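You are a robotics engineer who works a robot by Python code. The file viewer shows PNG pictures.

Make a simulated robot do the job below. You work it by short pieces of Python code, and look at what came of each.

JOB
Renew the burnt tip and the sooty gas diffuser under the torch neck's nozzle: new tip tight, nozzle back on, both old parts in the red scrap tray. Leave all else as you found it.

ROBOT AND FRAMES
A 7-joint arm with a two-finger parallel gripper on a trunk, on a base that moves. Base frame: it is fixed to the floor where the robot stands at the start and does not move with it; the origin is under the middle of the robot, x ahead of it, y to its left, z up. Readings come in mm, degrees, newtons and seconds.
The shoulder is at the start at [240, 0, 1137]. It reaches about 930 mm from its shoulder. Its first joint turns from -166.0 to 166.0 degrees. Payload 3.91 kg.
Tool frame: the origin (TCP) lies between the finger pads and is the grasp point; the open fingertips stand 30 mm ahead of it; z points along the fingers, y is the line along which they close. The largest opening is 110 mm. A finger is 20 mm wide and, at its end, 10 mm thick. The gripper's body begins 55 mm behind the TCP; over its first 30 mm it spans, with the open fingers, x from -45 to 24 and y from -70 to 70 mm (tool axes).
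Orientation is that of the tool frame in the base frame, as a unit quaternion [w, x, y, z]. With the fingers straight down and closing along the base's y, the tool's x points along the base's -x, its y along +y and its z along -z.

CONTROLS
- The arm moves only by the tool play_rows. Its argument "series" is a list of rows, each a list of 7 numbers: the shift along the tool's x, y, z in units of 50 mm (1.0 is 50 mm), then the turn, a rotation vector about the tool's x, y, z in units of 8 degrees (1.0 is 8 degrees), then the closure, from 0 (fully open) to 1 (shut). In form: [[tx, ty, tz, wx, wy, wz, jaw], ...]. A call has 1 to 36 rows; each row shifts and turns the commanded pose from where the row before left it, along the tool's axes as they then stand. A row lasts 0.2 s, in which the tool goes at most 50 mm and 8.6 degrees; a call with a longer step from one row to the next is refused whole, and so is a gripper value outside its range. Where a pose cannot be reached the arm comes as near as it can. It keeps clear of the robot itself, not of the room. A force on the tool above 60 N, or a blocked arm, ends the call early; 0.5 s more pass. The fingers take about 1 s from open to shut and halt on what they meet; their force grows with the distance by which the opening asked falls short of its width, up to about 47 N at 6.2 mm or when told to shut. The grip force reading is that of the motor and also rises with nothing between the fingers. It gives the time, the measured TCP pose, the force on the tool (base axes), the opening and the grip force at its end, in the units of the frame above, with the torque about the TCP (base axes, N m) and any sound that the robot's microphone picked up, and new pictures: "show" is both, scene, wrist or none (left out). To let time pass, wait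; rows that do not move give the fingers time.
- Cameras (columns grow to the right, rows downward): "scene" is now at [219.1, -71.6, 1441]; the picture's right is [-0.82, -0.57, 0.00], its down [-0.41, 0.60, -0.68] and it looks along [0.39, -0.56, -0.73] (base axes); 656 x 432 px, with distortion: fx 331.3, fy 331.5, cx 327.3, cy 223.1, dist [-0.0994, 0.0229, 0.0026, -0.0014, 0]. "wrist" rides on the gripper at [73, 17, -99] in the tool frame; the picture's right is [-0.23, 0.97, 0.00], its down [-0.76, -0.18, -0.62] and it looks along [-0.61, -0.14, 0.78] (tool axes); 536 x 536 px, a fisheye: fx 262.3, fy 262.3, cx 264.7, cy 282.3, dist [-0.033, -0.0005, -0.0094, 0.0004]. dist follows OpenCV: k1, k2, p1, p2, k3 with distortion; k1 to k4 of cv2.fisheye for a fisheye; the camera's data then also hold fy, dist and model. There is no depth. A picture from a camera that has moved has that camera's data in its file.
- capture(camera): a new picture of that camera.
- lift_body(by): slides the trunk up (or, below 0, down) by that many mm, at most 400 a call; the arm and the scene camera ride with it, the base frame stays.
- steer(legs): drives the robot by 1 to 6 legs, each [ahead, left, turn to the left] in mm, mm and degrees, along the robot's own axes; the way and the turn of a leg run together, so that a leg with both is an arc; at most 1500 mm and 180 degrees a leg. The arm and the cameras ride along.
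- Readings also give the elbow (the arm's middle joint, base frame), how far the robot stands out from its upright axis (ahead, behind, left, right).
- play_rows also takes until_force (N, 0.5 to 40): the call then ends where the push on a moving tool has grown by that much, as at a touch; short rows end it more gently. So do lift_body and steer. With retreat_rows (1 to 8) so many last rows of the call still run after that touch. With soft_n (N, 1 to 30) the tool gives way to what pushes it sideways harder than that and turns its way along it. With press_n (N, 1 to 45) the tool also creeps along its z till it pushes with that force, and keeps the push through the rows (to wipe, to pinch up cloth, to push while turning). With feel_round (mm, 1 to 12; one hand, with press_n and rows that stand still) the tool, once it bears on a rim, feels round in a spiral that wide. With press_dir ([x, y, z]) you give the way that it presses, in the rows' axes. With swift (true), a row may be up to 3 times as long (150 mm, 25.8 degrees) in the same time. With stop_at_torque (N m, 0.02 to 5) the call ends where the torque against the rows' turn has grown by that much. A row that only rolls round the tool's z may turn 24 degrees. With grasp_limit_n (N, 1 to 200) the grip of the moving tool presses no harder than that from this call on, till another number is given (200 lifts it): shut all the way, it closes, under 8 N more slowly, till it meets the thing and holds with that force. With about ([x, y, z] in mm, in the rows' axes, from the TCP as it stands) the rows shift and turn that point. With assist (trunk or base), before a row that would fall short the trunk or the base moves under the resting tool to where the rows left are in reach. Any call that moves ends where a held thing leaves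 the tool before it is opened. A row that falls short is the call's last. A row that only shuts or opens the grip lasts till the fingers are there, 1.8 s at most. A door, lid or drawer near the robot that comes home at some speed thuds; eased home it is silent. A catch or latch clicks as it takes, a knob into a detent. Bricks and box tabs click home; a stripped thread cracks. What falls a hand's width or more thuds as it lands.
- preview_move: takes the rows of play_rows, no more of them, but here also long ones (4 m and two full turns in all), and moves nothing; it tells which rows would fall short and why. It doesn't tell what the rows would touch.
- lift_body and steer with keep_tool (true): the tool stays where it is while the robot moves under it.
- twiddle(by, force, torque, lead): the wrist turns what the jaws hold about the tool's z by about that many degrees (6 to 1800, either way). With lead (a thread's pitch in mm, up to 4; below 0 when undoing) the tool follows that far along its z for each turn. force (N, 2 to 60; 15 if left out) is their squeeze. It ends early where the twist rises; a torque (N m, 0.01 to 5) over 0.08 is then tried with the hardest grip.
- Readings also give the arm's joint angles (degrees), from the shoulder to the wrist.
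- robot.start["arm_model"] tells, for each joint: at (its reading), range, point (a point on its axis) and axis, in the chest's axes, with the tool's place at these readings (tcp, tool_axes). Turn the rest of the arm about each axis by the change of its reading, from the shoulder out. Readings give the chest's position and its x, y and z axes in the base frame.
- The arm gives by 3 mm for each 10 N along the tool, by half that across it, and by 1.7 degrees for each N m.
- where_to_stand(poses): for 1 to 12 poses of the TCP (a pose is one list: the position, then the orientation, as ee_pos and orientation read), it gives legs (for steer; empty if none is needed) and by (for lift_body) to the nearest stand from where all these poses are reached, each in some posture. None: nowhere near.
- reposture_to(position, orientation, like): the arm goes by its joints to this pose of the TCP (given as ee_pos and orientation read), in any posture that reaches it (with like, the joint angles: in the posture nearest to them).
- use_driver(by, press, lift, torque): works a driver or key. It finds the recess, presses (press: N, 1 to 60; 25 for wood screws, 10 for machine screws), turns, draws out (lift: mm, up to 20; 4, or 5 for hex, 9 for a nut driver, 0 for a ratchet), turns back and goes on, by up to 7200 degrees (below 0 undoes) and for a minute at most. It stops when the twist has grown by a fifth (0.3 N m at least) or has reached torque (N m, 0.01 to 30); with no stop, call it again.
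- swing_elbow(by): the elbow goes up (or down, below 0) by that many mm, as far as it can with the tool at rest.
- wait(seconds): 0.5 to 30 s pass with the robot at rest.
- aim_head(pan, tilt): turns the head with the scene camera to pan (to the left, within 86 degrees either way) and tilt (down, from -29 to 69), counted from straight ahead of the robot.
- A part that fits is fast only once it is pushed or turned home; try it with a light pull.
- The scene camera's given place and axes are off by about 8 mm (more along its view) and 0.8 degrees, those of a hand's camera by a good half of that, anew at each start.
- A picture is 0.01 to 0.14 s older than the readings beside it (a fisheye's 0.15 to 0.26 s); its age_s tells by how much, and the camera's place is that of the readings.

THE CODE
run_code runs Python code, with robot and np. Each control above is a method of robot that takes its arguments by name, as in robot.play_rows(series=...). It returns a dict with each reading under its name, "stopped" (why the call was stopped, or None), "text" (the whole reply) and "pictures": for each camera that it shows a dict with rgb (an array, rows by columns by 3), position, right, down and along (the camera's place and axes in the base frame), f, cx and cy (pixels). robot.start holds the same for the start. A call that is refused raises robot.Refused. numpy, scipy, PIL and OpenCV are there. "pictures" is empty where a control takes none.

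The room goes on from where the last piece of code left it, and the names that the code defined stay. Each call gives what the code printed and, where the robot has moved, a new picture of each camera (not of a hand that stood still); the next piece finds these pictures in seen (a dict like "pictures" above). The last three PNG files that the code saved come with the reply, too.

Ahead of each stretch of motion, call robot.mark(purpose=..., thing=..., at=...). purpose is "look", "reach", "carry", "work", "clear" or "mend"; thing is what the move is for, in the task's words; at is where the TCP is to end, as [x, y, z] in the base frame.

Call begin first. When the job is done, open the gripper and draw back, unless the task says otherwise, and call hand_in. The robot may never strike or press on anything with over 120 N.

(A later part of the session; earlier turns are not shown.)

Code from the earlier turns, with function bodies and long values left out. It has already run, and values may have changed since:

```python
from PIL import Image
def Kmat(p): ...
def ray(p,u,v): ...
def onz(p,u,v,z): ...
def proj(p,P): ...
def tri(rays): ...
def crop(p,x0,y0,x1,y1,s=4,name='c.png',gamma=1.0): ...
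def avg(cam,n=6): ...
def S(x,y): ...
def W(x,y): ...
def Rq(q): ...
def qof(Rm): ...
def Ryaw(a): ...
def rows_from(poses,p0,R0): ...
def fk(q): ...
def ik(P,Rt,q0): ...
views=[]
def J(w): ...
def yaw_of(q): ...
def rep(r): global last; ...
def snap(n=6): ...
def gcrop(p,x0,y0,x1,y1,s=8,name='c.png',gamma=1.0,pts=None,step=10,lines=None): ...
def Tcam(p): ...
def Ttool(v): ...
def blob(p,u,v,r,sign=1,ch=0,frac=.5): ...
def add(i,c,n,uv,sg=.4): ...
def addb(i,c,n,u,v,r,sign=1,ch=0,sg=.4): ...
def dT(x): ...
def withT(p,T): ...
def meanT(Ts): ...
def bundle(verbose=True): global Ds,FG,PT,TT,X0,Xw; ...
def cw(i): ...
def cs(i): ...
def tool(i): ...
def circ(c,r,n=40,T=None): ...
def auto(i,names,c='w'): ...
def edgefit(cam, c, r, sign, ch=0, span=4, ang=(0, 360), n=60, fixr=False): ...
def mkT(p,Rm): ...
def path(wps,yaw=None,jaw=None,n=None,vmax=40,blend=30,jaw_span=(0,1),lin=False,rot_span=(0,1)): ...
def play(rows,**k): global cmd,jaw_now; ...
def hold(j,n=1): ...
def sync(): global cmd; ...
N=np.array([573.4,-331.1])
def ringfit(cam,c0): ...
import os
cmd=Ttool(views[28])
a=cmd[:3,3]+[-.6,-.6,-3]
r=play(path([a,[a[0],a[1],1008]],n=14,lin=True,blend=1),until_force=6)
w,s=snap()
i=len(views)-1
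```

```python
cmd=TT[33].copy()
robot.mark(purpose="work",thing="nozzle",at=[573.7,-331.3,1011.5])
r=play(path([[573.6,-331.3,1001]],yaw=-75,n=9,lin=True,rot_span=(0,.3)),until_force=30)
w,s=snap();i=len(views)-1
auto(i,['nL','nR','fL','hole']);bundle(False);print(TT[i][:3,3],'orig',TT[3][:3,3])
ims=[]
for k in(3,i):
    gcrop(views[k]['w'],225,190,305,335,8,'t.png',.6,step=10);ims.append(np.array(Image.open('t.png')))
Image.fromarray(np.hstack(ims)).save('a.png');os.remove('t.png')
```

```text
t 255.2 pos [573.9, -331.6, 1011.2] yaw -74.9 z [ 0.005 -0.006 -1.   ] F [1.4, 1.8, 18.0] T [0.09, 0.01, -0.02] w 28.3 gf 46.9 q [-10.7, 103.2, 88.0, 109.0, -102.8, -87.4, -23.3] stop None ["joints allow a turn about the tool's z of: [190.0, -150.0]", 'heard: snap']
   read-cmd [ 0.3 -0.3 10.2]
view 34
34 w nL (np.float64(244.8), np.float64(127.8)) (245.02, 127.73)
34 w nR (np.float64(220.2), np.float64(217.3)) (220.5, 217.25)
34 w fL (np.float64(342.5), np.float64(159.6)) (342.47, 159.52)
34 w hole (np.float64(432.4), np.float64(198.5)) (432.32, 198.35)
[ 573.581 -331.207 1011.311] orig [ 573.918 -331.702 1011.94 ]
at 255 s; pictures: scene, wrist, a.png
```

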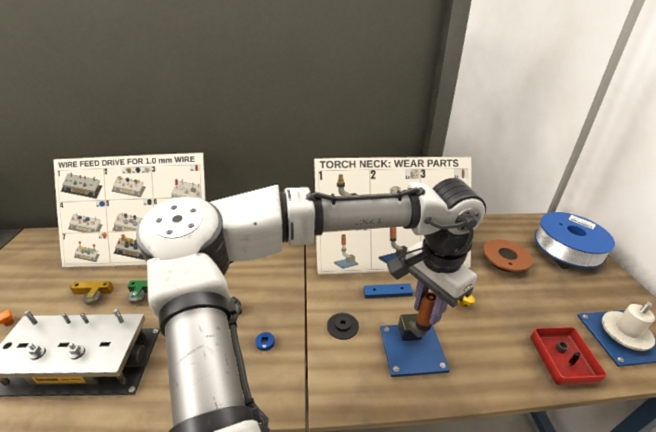

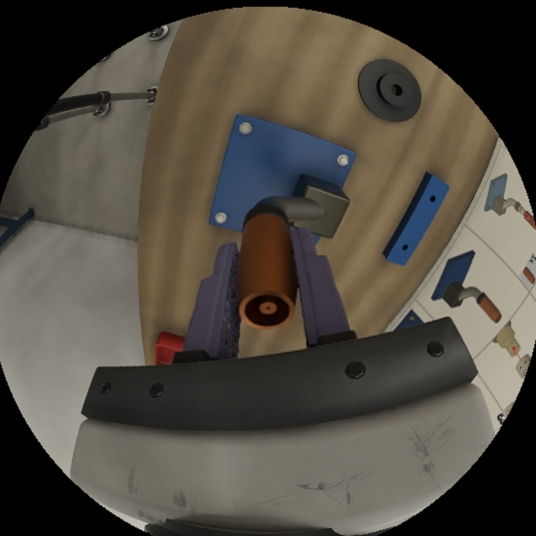

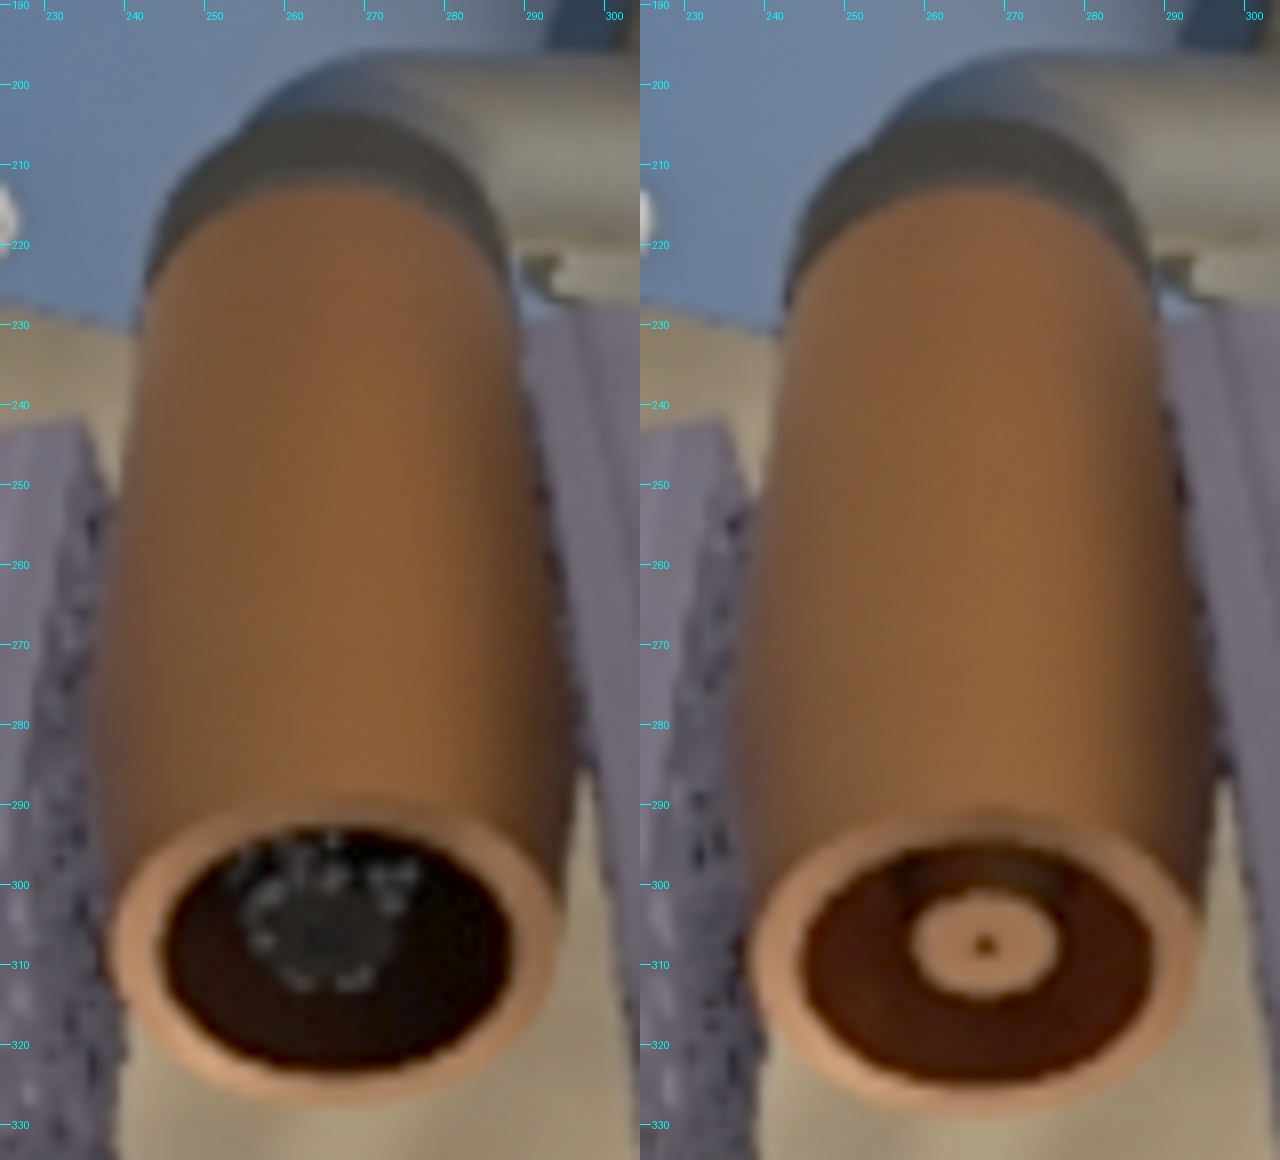

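```python
robot.mark(purpose="work",thing="nozzle",at=[573.7,-331.3,1012])
r=play(path([[573.6,-331.3,1013.8]],n=4)+hold(1.0,2))
if r['wrist_force'][2]<-2.5 and r['ee_pos'][2]<1013 and 'heard' not in r['text']:
    robot.mark(purpose="clear",thing="nozzle",at=[520,-345,1135])
    play(hold(J(52)))
    r=play(path([[573.6,-331.3,1115],[520,-345,1135]],jaw=0.0,blend=28))
w,s=snap();i=len(views)-1
crop(s,320,270,620,400,5,'a.png');crop(w,130,40,480,370,4,'b.png',.8)
```

```text
t 256.5 pos [574.2, -331.8, 1011.3] yaw -74.9 z [ 0.001  0.002 -1.   ] F [-0.4, 2.2, -10.5] T [0.05, 0.03, 0.01] w 28.3 gf 46.7 q [-10.6, 103.2, 87.7, 108.9, -103.1, -87.8, -23.4] stop None ['mean force: [-0.01, 2.49, -10.06]', "joints allow a turn about the tool's z of: [190.0, -150.0]"]
   read-cmd [ 0.6 -0.5 -2.5]
t 258.1 pos [574.2, -331.9, 1011.4] yaw -74.9 z [ 0.001  0.002 -1.   ] F [-0.1, 1.2, 0.2] T [-0.03, 0.01, 0.0] w 52.5 gf 0.0 q [-10.6, 103.1, 87.7, 108.8, -103.0, -87.9, -23.3] stop None ['mean force: [0.1, 0.55, -0.15]', "joints allow a turn about the tool's z of: [190.0, -150.0]"]
   read-cmd [ 0.6 -0.6 -2.4]
t 259.8 pos [518.6, -343.4, 1137.4] yaw -74.8 z [ 0.005 -0.006 -1.   ] F [0.0, -0.6, -0.4] T [-0.03, -0.01, 0.04] w 109.8 gf 0.0 q [-7.7, 112.6, 75.2, 106.8, -115.7, -96.2, -28.8] stop None ["joints allow a turn about the tool's z of: [200.0, -150.0]"]
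   read-cmd [-1.4  1.6  2.4]
view 35
at 260 s; pictures: scene, wrist, a.png, b.png
```

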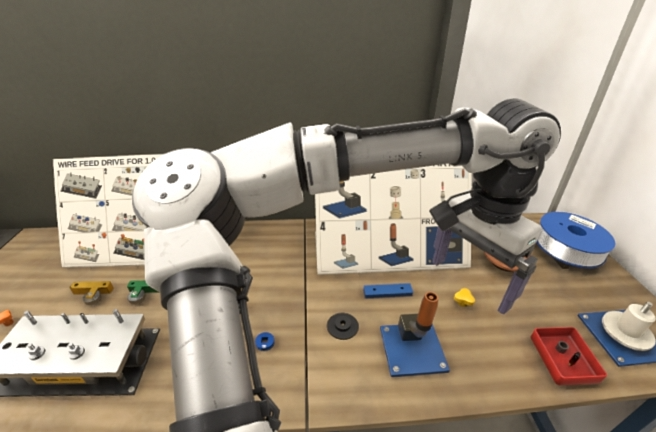

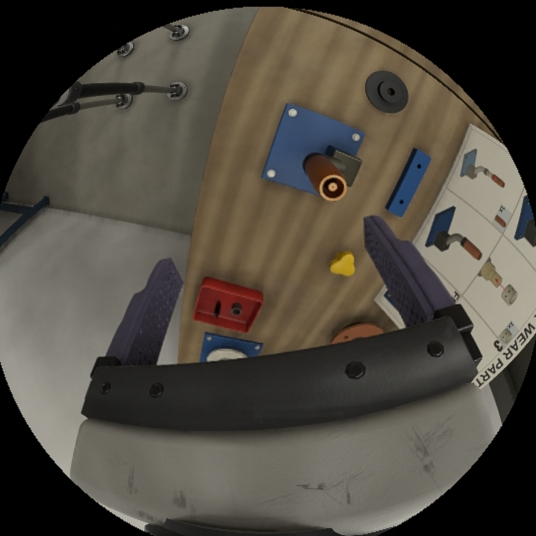

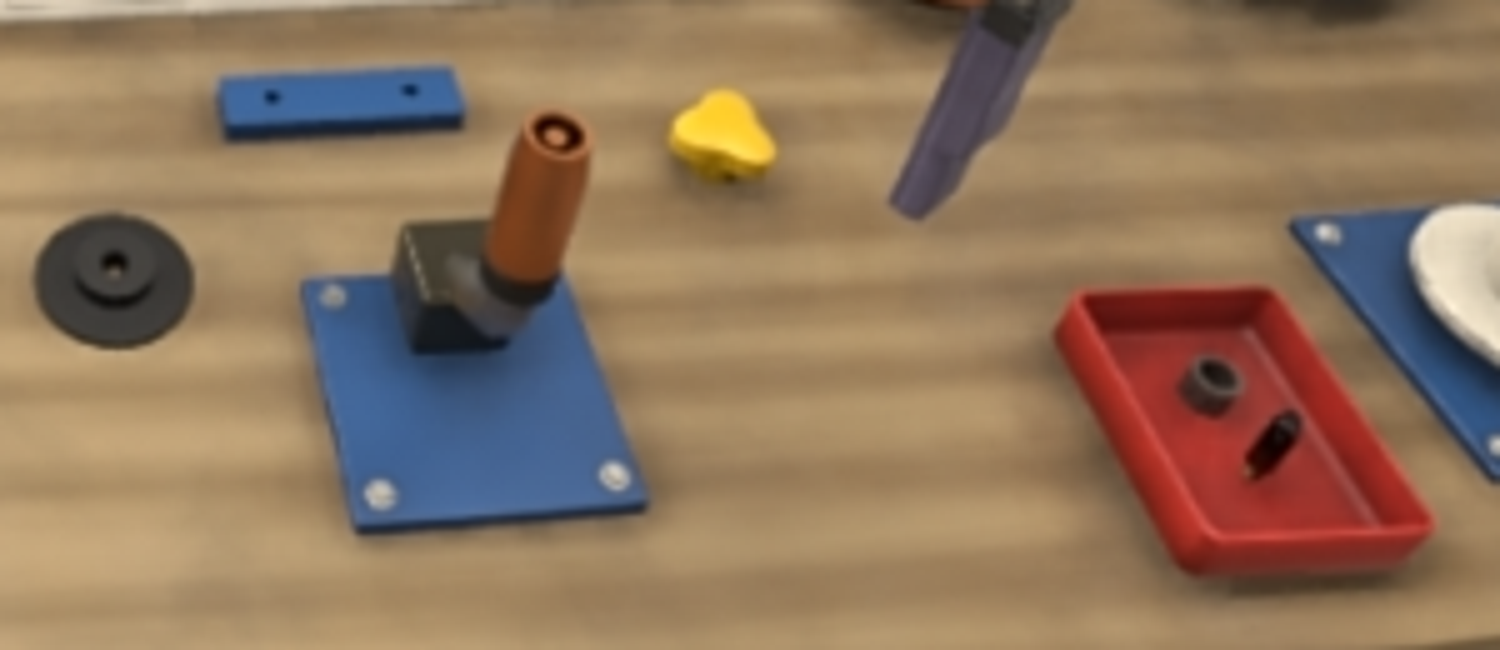

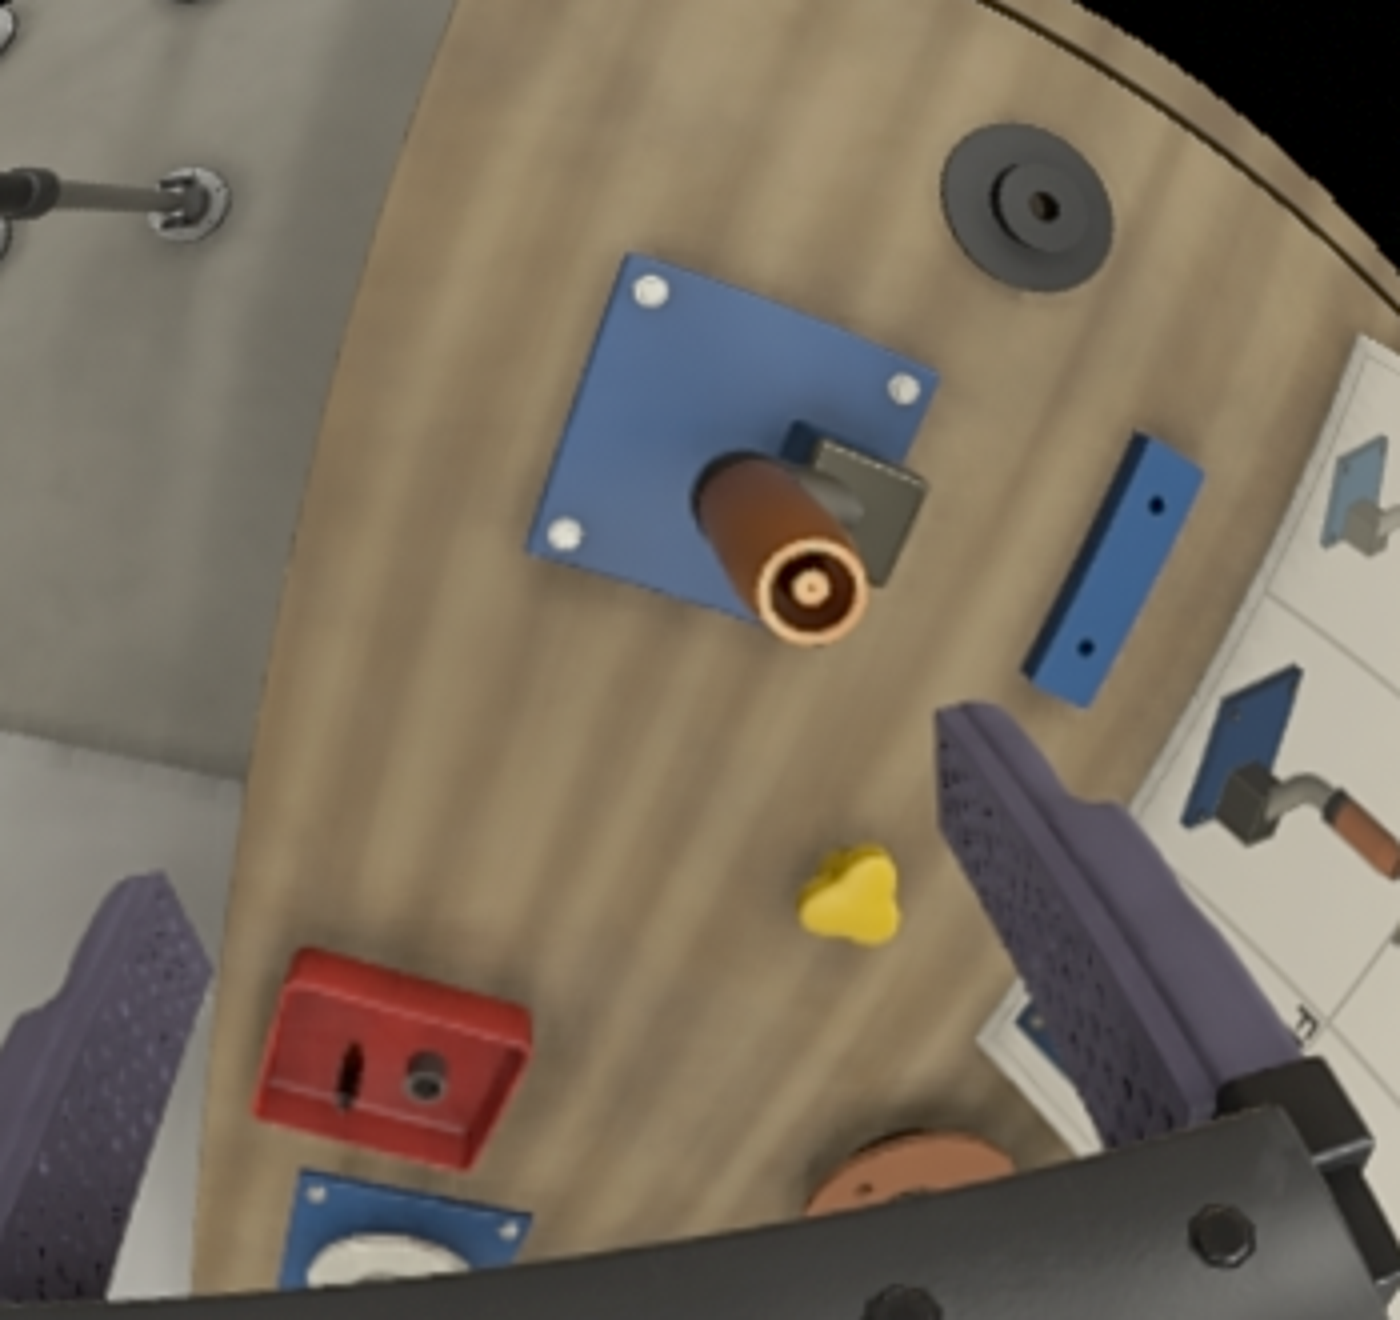

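Request:
hand_in()

```text
Handed in.
```

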